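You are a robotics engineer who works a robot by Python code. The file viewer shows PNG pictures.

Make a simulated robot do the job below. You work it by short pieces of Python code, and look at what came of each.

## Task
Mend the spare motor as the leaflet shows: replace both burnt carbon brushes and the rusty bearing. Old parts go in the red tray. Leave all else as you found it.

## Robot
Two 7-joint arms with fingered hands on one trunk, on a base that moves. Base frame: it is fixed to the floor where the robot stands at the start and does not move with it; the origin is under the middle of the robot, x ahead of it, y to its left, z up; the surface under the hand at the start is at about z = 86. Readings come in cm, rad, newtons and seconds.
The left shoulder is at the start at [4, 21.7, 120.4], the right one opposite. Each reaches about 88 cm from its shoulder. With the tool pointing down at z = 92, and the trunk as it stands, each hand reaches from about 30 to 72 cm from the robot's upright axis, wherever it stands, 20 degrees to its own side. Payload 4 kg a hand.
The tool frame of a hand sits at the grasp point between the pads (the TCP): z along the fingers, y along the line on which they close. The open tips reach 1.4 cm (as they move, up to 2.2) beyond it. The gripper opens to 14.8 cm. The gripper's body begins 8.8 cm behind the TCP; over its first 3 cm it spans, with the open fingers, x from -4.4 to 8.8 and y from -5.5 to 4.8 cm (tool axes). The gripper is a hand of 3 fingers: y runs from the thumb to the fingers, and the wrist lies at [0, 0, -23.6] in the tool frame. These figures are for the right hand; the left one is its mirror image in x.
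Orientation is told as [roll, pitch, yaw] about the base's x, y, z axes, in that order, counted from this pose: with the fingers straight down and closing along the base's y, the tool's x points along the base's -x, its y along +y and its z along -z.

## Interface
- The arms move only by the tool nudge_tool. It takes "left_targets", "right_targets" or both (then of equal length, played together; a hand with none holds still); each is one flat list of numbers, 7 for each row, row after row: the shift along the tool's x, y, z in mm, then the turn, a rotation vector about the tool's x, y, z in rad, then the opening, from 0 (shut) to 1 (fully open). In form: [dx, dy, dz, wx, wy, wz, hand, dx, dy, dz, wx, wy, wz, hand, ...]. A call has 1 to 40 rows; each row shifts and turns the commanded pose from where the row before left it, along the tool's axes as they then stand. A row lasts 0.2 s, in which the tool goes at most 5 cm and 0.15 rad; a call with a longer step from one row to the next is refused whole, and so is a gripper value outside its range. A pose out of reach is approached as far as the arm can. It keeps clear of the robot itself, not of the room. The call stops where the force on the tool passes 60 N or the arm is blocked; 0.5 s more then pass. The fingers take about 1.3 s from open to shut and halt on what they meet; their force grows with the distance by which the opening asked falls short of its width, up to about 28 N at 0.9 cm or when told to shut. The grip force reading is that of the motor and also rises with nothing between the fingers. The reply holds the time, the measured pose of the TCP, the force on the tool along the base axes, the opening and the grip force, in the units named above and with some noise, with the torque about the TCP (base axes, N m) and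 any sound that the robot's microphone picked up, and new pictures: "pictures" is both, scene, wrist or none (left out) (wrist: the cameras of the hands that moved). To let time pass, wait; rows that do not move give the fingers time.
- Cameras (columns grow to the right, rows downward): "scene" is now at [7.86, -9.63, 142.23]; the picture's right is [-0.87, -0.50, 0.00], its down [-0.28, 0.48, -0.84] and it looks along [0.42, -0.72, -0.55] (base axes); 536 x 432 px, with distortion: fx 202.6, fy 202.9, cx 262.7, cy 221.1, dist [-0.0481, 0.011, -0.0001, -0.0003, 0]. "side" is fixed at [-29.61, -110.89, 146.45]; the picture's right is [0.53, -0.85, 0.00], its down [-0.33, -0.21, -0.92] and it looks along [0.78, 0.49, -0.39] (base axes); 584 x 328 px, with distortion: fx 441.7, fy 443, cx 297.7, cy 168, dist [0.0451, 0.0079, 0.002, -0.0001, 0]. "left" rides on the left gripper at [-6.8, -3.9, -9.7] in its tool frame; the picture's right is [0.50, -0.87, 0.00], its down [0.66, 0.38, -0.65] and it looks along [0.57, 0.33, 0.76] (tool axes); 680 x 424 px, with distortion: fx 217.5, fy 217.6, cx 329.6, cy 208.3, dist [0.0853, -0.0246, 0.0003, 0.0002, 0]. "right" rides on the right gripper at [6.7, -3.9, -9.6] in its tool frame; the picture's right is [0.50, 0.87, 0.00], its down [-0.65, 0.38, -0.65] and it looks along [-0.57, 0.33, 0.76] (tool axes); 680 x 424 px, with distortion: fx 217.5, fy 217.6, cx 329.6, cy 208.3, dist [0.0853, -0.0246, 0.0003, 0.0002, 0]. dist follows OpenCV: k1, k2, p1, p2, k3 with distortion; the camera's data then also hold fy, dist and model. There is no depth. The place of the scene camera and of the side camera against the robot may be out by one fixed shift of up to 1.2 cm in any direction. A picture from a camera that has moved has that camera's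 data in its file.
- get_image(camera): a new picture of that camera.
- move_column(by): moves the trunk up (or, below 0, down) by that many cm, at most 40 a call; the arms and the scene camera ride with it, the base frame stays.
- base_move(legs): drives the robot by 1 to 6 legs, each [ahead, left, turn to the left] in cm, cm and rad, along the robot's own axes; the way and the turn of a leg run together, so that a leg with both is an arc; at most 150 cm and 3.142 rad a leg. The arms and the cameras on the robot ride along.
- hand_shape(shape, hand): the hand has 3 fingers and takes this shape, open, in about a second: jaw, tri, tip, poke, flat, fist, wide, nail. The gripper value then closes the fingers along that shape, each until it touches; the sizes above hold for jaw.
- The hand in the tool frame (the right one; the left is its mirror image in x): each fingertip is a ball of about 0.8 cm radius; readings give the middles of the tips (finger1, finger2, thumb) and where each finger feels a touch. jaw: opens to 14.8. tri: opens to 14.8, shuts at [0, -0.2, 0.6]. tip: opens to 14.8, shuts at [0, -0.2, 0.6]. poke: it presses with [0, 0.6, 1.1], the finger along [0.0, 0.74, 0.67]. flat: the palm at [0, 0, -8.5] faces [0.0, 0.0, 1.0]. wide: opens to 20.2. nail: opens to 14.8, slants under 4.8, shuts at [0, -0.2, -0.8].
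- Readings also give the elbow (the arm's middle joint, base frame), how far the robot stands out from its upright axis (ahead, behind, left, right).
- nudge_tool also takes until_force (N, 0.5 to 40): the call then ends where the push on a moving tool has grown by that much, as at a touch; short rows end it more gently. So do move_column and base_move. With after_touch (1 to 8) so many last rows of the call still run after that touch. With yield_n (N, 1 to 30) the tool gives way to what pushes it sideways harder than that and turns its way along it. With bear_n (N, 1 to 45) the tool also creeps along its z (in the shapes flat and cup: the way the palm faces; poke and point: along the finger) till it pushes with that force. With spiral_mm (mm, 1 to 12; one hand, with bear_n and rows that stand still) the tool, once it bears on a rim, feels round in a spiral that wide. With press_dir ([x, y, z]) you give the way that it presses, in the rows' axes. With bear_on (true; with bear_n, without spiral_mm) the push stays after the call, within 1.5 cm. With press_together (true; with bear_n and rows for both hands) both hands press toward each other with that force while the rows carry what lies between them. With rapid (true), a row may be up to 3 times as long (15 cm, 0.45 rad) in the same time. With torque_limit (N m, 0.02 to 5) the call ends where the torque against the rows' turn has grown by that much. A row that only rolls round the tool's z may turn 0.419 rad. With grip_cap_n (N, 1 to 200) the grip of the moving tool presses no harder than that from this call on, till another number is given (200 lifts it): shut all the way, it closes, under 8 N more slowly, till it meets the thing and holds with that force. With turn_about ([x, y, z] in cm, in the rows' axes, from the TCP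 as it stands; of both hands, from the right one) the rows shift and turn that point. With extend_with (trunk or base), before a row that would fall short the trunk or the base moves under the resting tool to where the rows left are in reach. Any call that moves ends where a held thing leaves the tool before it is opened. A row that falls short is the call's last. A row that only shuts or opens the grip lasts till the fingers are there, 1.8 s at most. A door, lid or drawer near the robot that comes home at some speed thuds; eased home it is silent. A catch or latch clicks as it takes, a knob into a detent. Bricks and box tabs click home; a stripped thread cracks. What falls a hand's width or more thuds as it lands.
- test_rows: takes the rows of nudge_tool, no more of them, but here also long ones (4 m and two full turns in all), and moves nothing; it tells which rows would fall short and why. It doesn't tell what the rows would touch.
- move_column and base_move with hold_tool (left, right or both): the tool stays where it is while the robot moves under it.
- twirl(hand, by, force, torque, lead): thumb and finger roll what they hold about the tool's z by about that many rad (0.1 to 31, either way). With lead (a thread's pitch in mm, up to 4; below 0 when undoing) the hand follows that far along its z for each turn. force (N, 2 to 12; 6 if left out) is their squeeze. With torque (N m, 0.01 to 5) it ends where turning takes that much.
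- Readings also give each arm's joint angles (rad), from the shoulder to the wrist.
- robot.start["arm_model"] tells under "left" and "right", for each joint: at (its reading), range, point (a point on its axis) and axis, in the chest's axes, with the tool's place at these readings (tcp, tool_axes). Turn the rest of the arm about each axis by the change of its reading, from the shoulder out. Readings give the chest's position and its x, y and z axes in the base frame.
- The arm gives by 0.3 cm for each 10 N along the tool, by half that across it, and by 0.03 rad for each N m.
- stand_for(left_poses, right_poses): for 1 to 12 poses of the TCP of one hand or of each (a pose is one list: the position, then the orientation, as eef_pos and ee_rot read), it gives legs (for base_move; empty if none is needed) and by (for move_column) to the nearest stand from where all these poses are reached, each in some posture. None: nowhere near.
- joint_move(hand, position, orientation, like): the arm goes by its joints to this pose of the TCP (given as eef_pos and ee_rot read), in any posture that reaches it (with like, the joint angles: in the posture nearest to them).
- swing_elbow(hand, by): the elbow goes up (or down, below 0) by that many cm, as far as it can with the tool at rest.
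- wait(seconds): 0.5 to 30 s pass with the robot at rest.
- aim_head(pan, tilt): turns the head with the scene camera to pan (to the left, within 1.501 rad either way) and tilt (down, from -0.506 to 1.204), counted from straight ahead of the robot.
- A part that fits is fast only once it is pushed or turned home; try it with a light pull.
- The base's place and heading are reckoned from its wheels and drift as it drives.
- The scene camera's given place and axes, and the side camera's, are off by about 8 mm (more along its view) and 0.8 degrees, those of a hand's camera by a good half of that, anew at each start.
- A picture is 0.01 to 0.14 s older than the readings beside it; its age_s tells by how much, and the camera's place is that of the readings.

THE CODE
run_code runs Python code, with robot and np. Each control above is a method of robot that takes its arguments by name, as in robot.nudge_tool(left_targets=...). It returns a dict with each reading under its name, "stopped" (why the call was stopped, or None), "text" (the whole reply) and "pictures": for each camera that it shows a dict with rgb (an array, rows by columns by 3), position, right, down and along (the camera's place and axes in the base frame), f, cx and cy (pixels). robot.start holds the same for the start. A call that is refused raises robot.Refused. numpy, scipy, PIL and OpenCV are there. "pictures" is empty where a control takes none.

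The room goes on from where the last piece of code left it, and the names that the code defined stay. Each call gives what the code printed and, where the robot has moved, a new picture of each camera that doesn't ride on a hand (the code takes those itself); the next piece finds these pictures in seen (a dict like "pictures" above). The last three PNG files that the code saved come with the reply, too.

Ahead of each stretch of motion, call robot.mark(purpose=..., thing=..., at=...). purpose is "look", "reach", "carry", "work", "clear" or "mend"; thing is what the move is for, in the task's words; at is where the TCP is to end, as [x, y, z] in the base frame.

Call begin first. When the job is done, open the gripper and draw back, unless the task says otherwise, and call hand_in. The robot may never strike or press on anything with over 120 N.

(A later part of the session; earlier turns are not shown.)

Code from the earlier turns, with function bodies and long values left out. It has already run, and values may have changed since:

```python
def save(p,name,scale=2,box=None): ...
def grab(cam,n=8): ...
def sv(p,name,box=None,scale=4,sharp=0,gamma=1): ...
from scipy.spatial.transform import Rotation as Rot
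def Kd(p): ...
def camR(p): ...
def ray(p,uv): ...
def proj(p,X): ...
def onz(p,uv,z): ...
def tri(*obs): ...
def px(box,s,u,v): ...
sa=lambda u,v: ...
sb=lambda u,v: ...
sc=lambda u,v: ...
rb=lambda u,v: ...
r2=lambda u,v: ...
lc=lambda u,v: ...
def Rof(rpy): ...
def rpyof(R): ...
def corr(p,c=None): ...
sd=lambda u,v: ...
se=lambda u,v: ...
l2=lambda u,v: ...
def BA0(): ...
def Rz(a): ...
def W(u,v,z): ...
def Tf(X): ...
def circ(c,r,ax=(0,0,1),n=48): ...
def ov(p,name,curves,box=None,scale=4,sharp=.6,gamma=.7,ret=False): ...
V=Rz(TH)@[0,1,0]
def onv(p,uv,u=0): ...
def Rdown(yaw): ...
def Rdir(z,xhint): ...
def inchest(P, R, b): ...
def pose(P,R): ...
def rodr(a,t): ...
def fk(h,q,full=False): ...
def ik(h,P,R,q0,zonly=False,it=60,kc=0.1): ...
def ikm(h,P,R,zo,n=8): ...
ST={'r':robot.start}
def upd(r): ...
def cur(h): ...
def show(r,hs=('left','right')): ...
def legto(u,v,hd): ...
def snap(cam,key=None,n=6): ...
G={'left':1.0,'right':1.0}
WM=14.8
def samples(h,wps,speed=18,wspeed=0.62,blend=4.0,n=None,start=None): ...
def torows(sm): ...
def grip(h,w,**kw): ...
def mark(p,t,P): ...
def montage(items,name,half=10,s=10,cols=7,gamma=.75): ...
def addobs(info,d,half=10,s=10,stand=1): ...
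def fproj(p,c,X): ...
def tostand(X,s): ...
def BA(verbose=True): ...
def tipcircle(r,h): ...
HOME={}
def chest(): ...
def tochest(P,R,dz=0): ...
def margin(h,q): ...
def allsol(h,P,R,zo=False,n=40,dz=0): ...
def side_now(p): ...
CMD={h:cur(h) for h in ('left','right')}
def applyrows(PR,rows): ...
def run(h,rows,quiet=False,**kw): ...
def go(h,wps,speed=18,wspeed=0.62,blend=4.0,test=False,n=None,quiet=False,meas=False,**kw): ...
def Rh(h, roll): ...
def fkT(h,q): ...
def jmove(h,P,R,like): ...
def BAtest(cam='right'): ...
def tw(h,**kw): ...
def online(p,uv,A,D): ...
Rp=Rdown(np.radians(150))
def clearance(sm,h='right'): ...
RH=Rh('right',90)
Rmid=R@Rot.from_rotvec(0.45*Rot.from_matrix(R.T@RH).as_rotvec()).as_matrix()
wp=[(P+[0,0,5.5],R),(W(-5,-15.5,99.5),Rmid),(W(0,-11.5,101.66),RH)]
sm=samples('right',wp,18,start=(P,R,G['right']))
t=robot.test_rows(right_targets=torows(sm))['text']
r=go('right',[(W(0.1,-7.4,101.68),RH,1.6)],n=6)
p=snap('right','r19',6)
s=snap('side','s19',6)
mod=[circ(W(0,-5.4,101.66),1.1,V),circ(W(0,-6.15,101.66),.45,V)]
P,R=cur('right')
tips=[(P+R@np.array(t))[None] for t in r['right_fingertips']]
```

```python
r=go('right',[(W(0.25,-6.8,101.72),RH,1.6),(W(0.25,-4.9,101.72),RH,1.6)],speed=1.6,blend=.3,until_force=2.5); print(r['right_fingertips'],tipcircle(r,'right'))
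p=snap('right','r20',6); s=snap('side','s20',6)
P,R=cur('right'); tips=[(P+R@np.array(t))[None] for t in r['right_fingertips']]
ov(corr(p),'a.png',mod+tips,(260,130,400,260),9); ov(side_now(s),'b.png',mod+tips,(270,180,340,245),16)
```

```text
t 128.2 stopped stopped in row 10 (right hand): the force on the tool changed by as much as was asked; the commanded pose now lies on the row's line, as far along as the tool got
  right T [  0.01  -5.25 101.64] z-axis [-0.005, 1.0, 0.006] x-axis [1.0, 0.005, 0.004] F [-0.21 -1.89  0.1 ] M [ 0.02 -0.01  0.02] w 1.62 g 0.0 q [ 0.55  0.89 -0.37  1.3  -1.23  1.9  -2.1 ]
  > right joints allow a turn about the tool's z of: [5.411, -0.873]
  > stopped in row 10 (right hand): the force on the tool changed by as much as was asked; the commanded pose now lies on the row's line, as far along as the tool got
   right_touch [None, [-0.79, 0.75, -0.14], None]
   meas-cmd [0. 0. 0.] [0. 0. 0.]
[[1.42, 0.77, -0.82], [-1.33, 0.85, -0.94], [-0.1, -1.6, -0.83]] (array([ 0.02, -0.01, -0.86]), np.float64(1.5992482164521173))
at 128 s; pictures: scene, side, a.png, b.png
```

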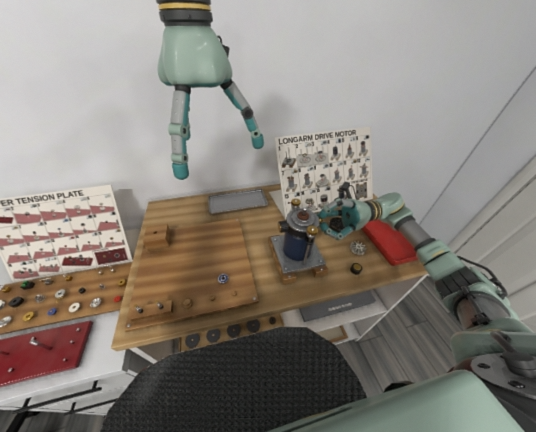

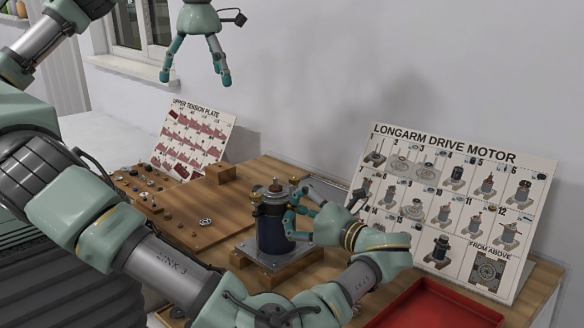

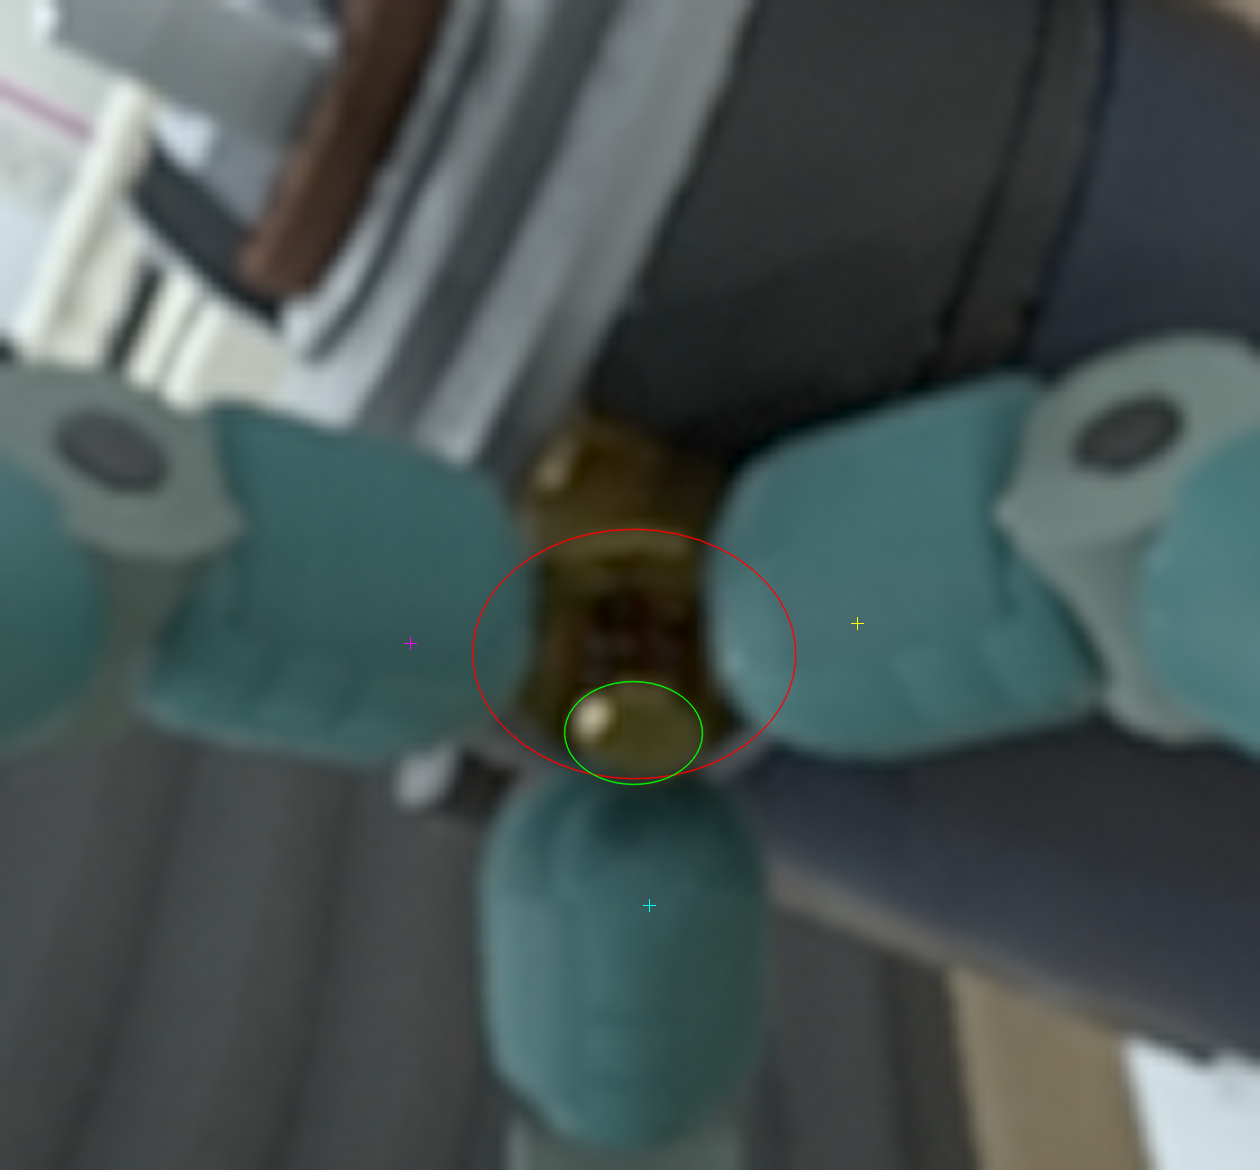

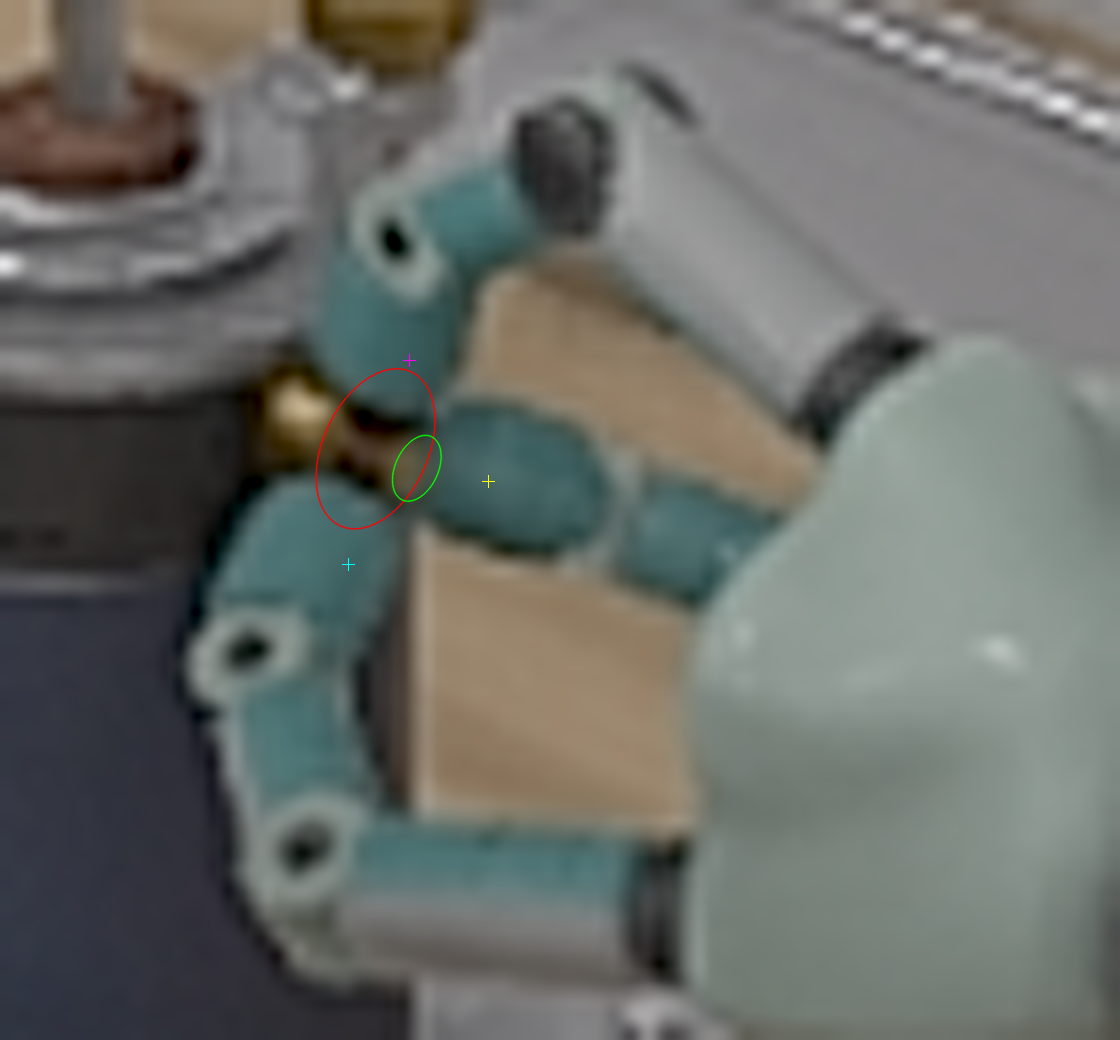

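```python
r=grip('right',0,grip_cap_n=5,bear_n=2); print(r['right_fingertips'],tipcircle(r,'right'))
p=snap('right','r21',6); s=snap('side','s21',6)
ov(corr(p),'a.png',mod,(260,130,400,260),9); ov(side_now(s),'b.png',mod,(270,180,340,245),16)
```

```text
t 129.2 stopped None
  right T [  0.11  -5.11 101.76] z-axis [-0.006, 1.0, 0.008] x-axis [1.0, 0.006, 0.004] F [-0.27 -2.1   1.1 ] M [ 0.03 -0.01 -0.02] w 1.04 g 5.0 q [ 0.55  0.89 -0.38  1.3  -1.23  1.9  -2.1 ]
  > right joints allow a turn about the tool's z of: [5.411, -0.873]
   right_touch [[0.68, 0.91, -0.05], [-0.36, 0.15, -0.9], [-0.01, -0.88, 0.01]]
   meas-cmd [0. 0. 0.] [0. 0. 0.]
[[1.31, 0.78, -0.74], [-0.79, 0.44, -0.85], [-0.06, -1.45, -0.72]] (array([ 0.39, -0.19, -0.77]), np.float64(1.3374557298715761))
at 129 s; pictures: scene, side, a.png, b.png
```

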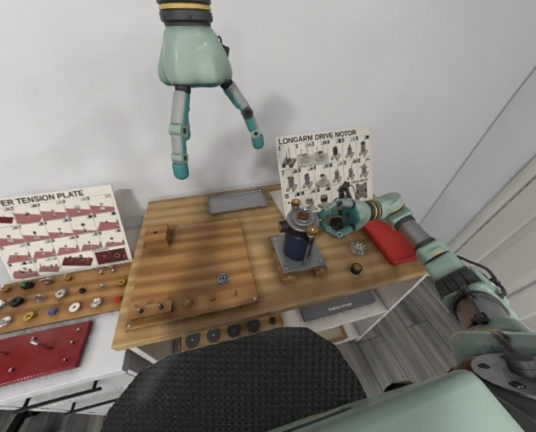

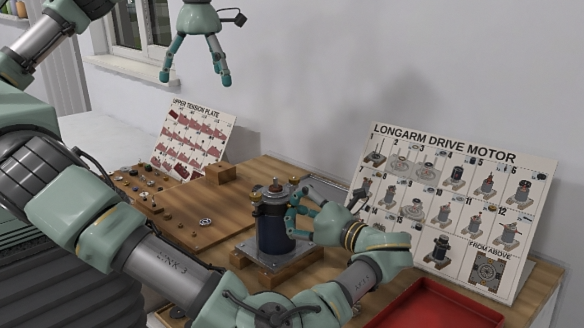

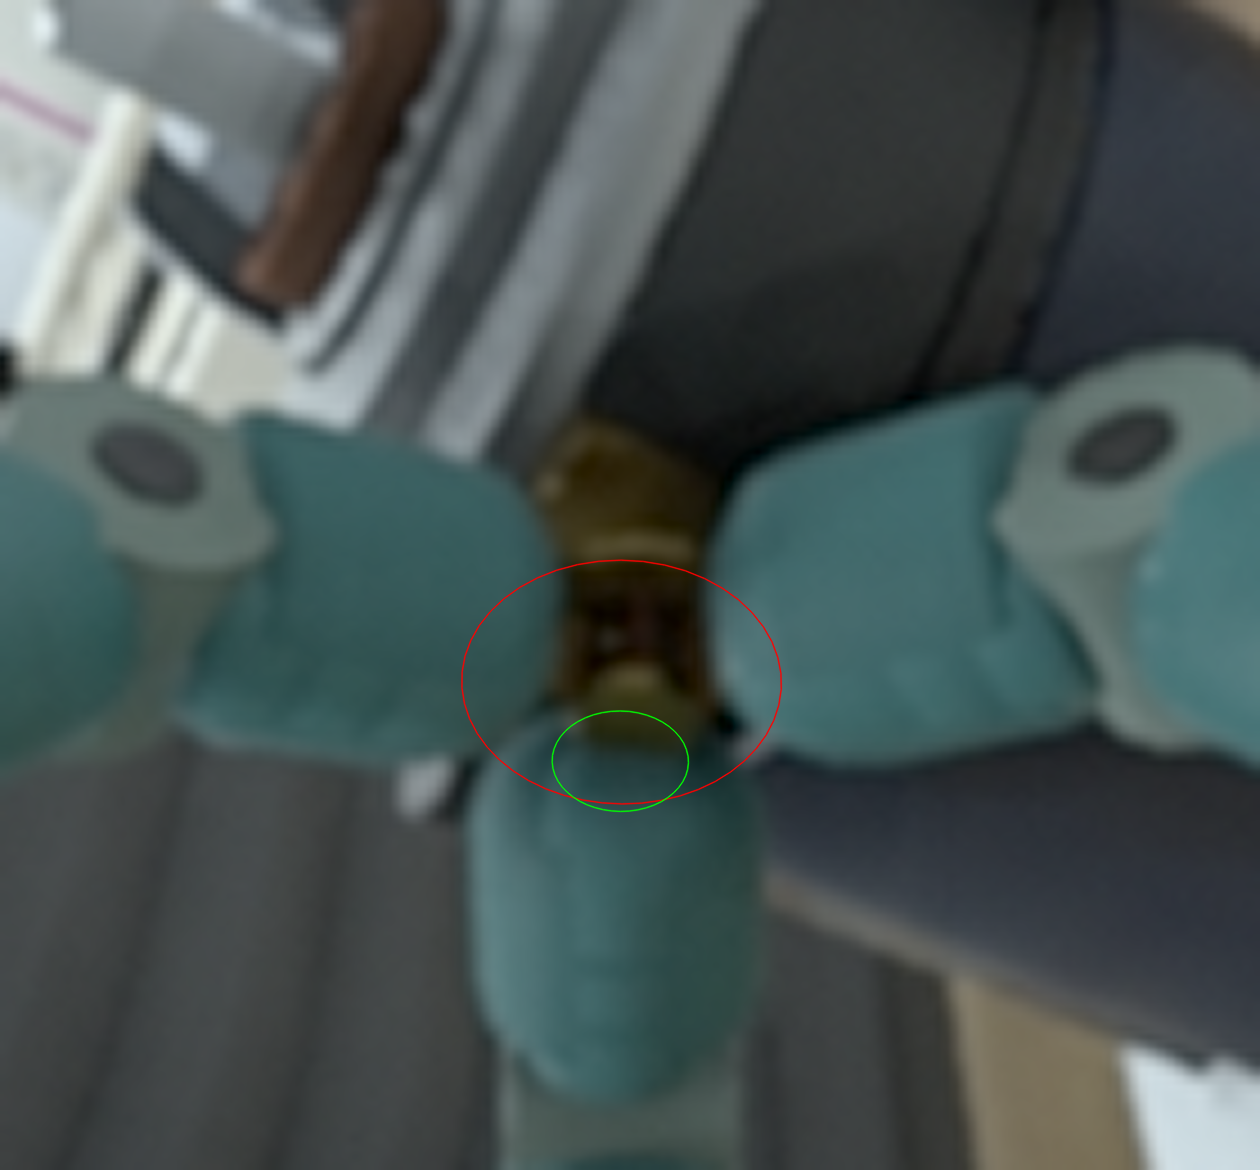

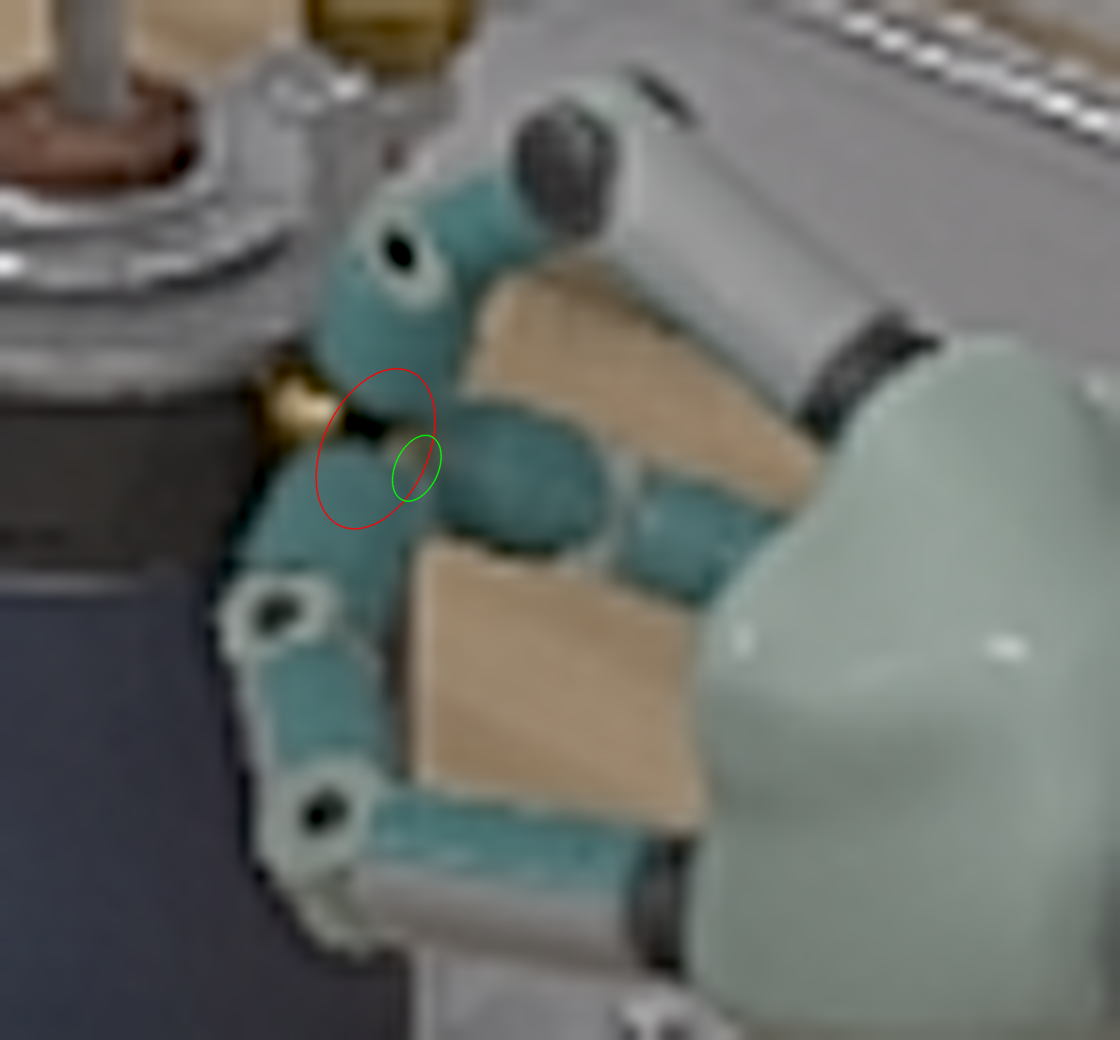

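```python
P,R=CMD['right']
r=go('right',[(W(0.03,-5.42,101.68),R)],n=5,grip_cap_n=6); print(r['right_fingertips'],tipcircle(r,'right'))
p=snap('right','r22',6); s=snap('side','s22',6)
ov(corr(p),'a.png',mod,(260,130,400,260),9); ov(side_now(s),'b.png',mod,(270,180,340,245),16)
```

```text
t 130.8 stopped None
  right T [ -0.02  -5.26 101.54] z-axis [-0.006, 1.0, 0.008] x-axis [1.0, 0.006, 0.004] F [0.23 2.3  2.6 ] M [ 0.01 -0.01 -0.02] w 0.97 g 6.2 q [ 0.55  0.9  -0.38  1.29 -1.23  1.91 -2.11]
  > right joints allow a turn about the tool's z of: [5.411, -0.873]
   right_touch [[0.76, 0.74, -0.15], [-0.25, 0.2, -0.81], [-0.02, -1.03, 0.04]]
   meas-cmd [-0.05  0.16 -0.14] [0. 0. 0.]
[[1.38, 0.69, -0.8], [-0.82, 0.37, -0.91], [-0.06, -1.45, -0.72]] (array([ 0.39, -0.2 , -0.81]), np.float64(1.3314544931092251))
at 131 s; pictures: scene, side, a.png, b.png
```

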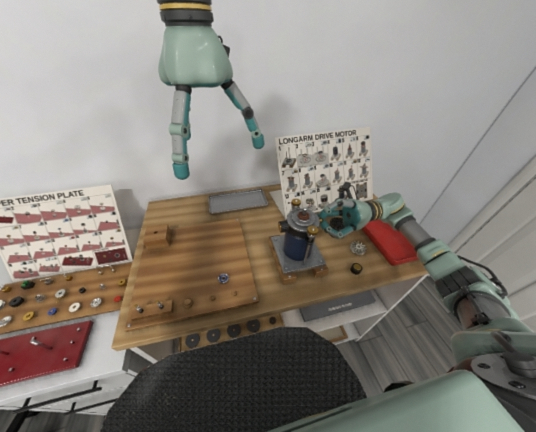

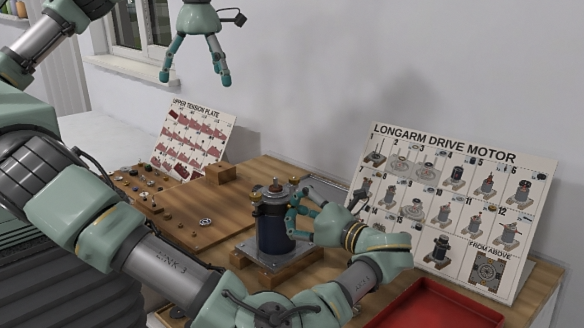

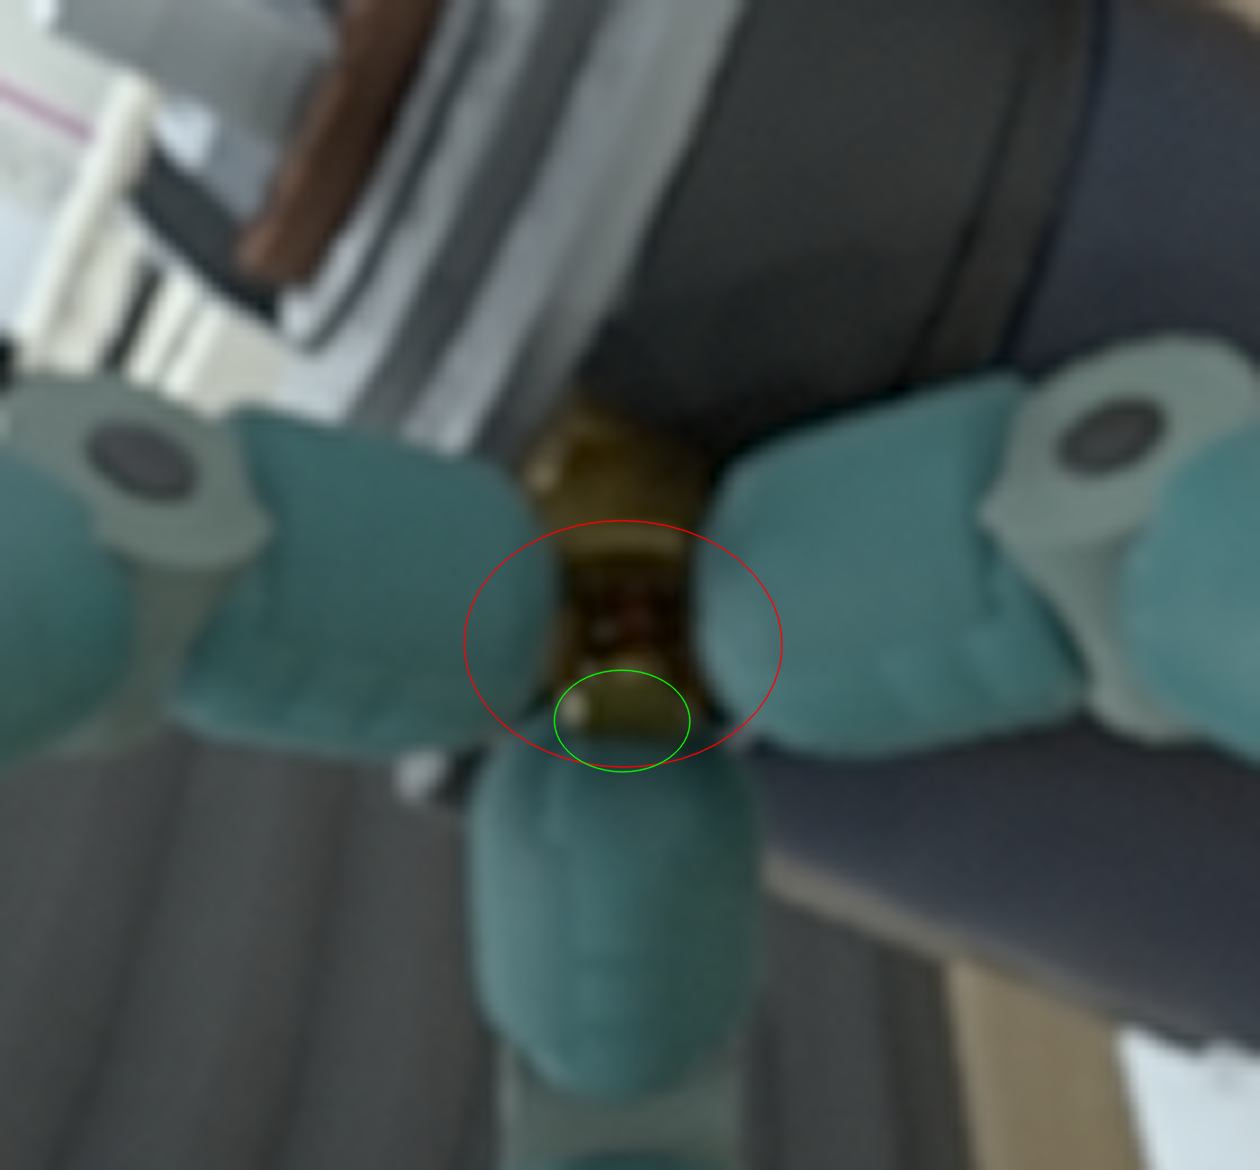

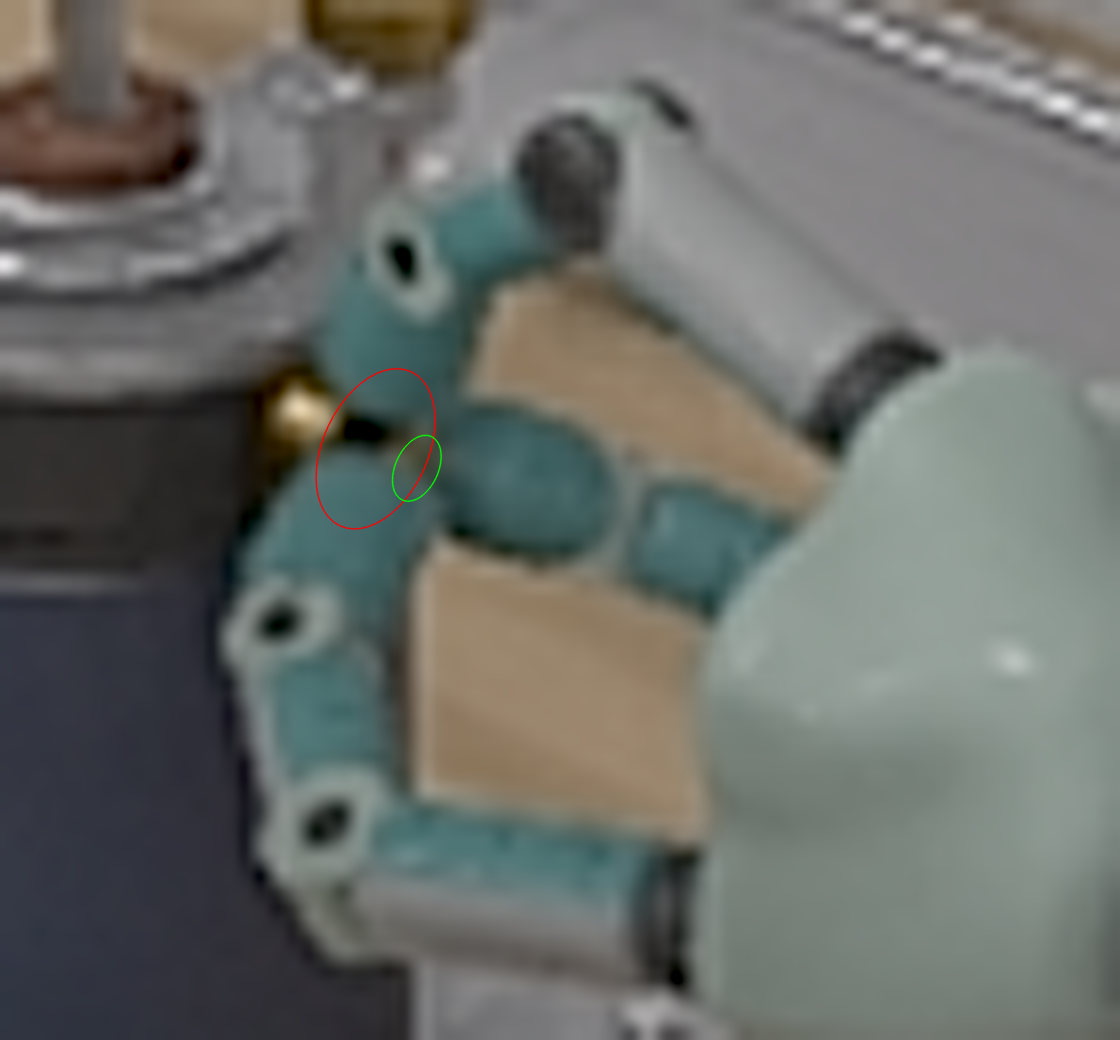

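```python
mark('mend','right burnt brush',W(0,-5.45,101.66))
P,R=CMD['right']
r=run('right',[0,0,0,0,0,0,1.55/WM]); print(r['right_fingertips'],tipcircle(r,'right'))
p=snap('right','r23',6)
ov(corr(p),'a.png',mod,(260,130,400,260),9)
```

```text
t 131.9 stopped None
  right T [  0.06  -5.44 101.63] z-axis [-0.003, 1.0, 0.005] x-axis [1.0, 0.003, 0.005] F [-0.67  0.27  0.5 ] M [-0.02 -0.   -0.03] w 1.53 g 0.1 q [ 0.55  0.9  -0.38  1.29 -1.23  1.91 -2.11]
  > right joints allow a turn about the tool's z of: [5.411, -0.873]
   meas-cmd [ 0.03 -0.02 -0.05] [-3.   -1.01 -3.01]
[[1.48, 0.78, -0.8], [-1.35, 0.7, -0.84], [-0.05, -1.7, -0.77]] (array([ 0.09, -0.07, -0.8 ]), np.float64(1.6326679645765867))
at 132 s; pictures: scene, side, a.png
```

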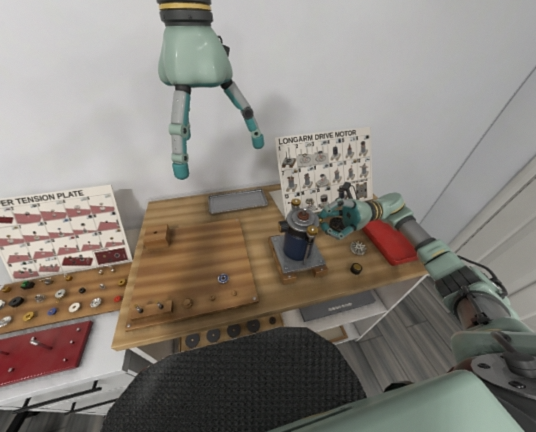

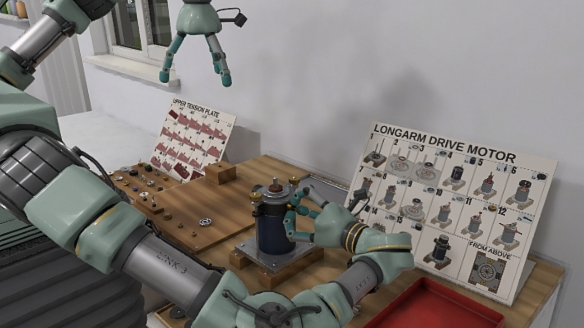

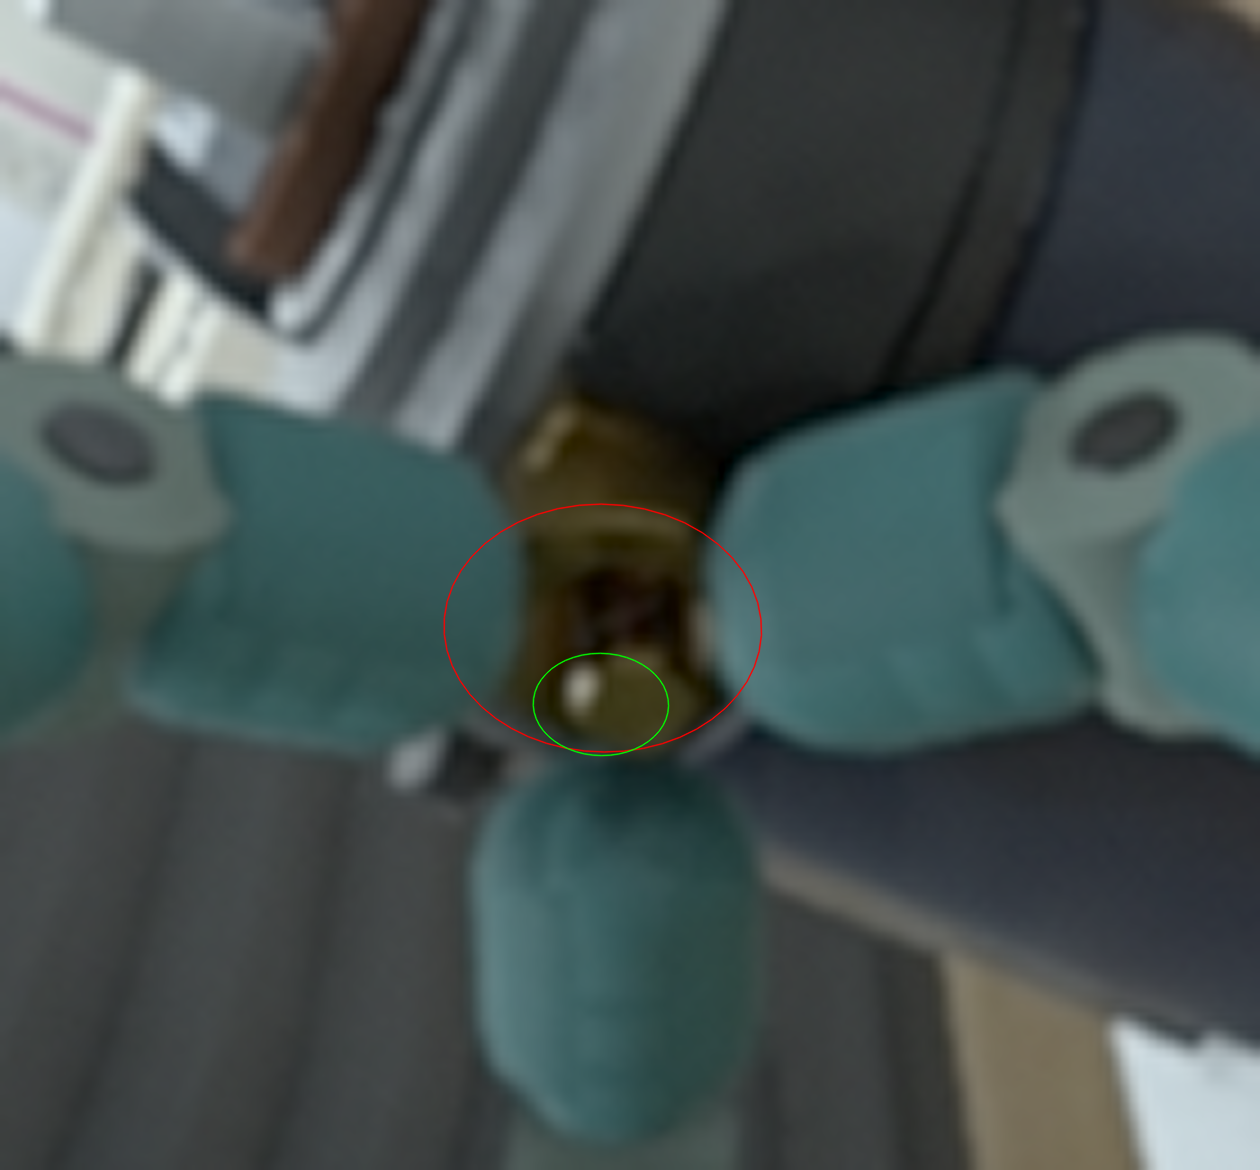

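```python
r=grip('right',0,grip_cap_n=8); print(r['right_fingertips'],tipcircle(r,'right'))
p=snap('right','r24',6)
ov(corr(p),'a.png',mod,(260,130,400,260),9)
```

```text
t 133.1 stopped None
  right T [  0.05  -5.46 101.66] z-axis [-0.006, 1.0, 0.006] x-axis [1.0, 0.006, 0.004] F [-0.26  0.25  0.4 ] M [ 0.02 -0.02  0.  ] w 0.3 g 8.6 q [ 0.55  0.9  -0.38  1.29 -1.23  1.91 -2.11]
  > right joints allow a turn about the tool's z of: [5.411, -0.873]
   right_touch [[0.33, 0.34, -0.72], [-0.35, 0.23, -0.56], [-0.02, -0.43, -0.69]]
   meas-cmd [ 0.02 -0.04 -0.02] [-2.   -0.01 -0.01]
[[0.83, 0.4, -0.76], [-0.77, 0.46, -0.83], [-0.03, -0.93, -0.82]] (array([ 0.01, -0.01, -0.8 ]), np.float64(0.9160621942750036))
at 133 s; pictures: scene, side, a.png
```

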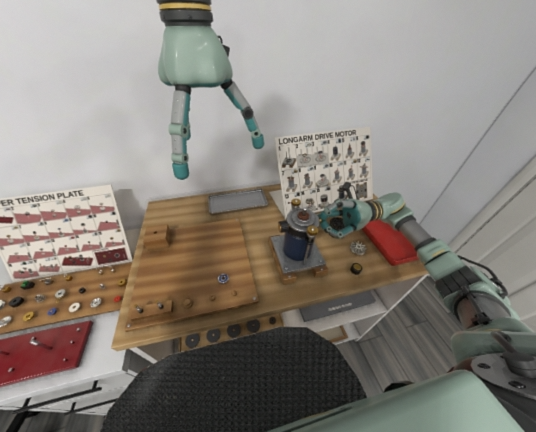

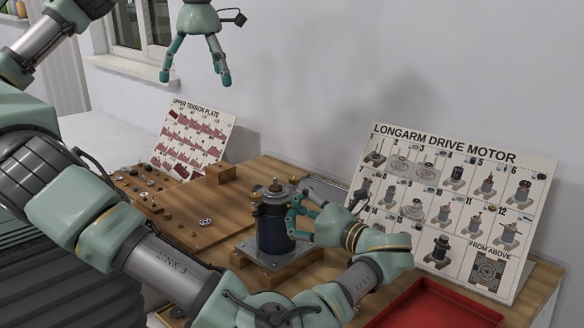

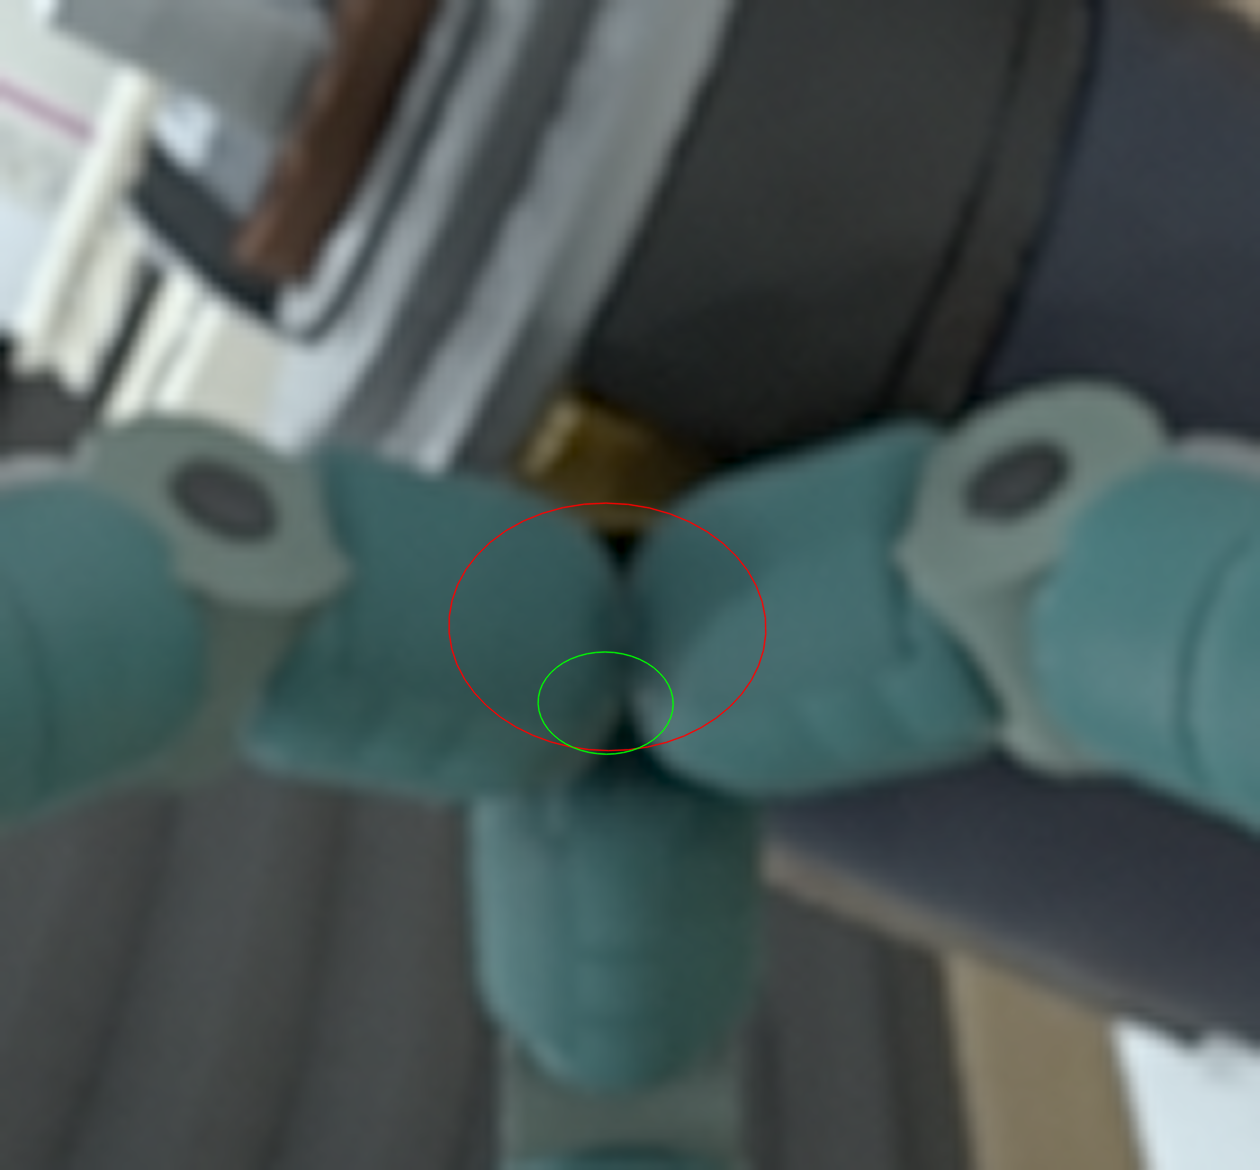

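```python
HOME['brushR']=(cur('right'),CMD['right'])
P,R=CMD['right']
mark('carry','right burnt brush',W(2,-34,90))
r=go('right',[(P-V*2.0,R)],speed=2,until_force=9); print(r['right_fingertips'],tipcircle(r,'right'))
p=snap('right','r25',6); s=snap('side','s25',6)
ov(corr(p),'a.png',[],(260,130,400,260),9); ov(side_now(s),'b.png',[],(270,180,340,245),16)
```

```text
t 134.9 stopped None
  right T [  0.1   -7.41 101.58] z-axis [-0.006, 1.0, 0.006] x-axis [1.0, 0.006, 0.002] F [-1.13 -0.45 -0.1 ] M [-0.03  0.03  0.  ] w 0.3 g 7.9 q [ 0.58  0.92 -0.4   1.22 -1.25  1.99 -2.19]
  > right joints allow a turn about the tool's z of: [5.411, -0.698]
   right_touch [[0.32, 0.28, -0.7], [-0.31, 0.16, -0.54], [0.04, -0.44, -0.68]]
   meas-cmd [ 0.07  0.01 -0.1 ] [-2.01  1.99 -0.01]
[[0.83, 0.4, -0.76], [-0.81, 0.42, -0.9], [-0.03, -0.93, -0.82]] (array([ 0.  , -0.01, -0.83]), np.float64(0.9211493043358685))
at 135 s; pictures: scene, side, a.png, b.png
```

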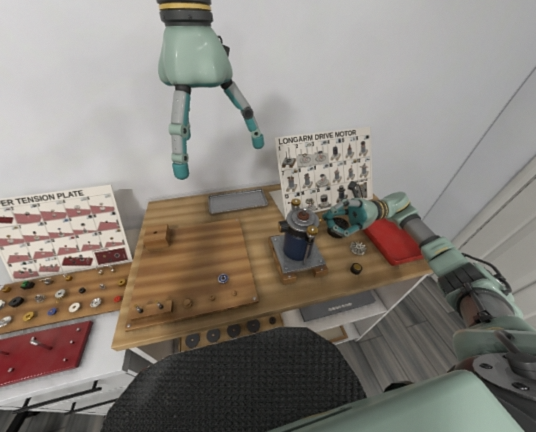

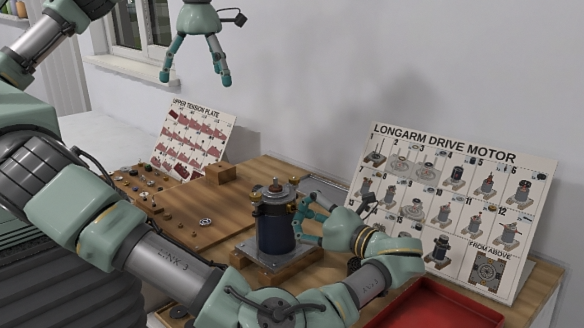

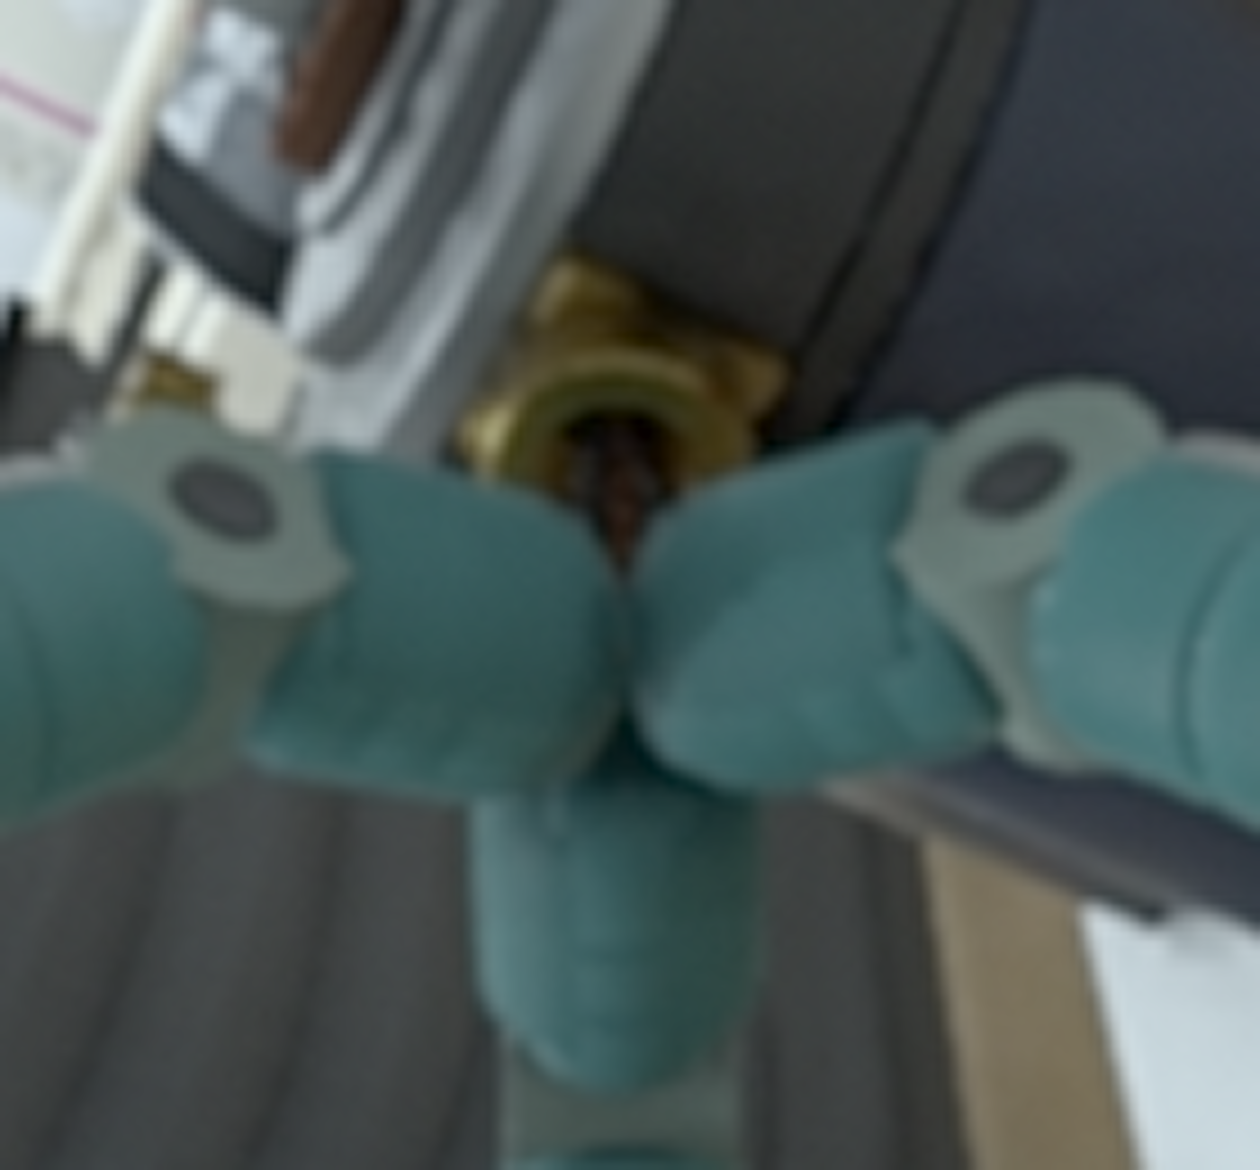

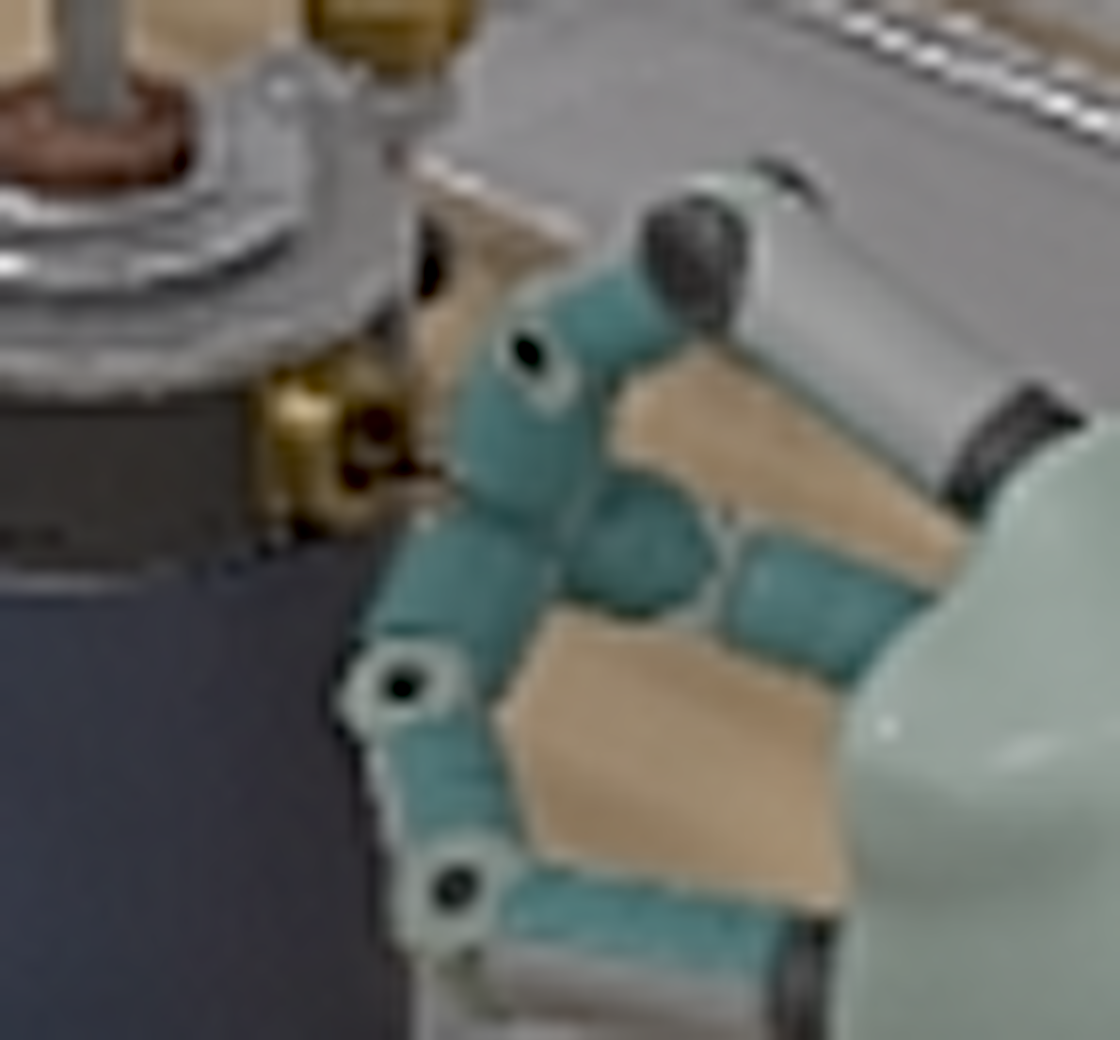

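```python
P,R=CMD['right']
r=go('right',[(P-V*4.0,R)],speed=4); print(r['right_fingertips'],tipcircle(r,'right'))
p=snap('right','r26',8); s=snap('side','s26',6)
ov(corr(p),'a.png',[],(280,120,380,220),12); ov(side_now(s),'b.png',[],(275,185,345,245),16)
```

```text
t 136.6 stopped None
  right T [ -0.1  -11.55 101.61] z-axis [-0.006, 1.0, 0.006] x-axis [1.0, 0.006, 0.004] F [-0.67  0.27  0.5 ] M [0.03 0.03 0.02] w 0.33 g 8.1 q [ 0.65  0.95 -0.47  1.05 -1.31  2.17 -2.36]
  > right joints allow a turn about the tool's z of: [5.585, -0.524]
   right_touch [[0.34, 0.31, -0.67], [-0.35, 0.2, -0.66], [0.02, -0.31, -0.75]]
   meas-cmd [-0.13 -0.13 -0.07] [-2.   -0.01 -0.01]
[[0.83, 0.4, -0.76], [-0.81, 0.42, -0.9], [-0.06, -0.89, -0.93]] (array([ 0.01,  0.02, -0.86]), np.float64(0.9093682009904507))
at 137 s; pictures: scene, side, a.png, b.png
```

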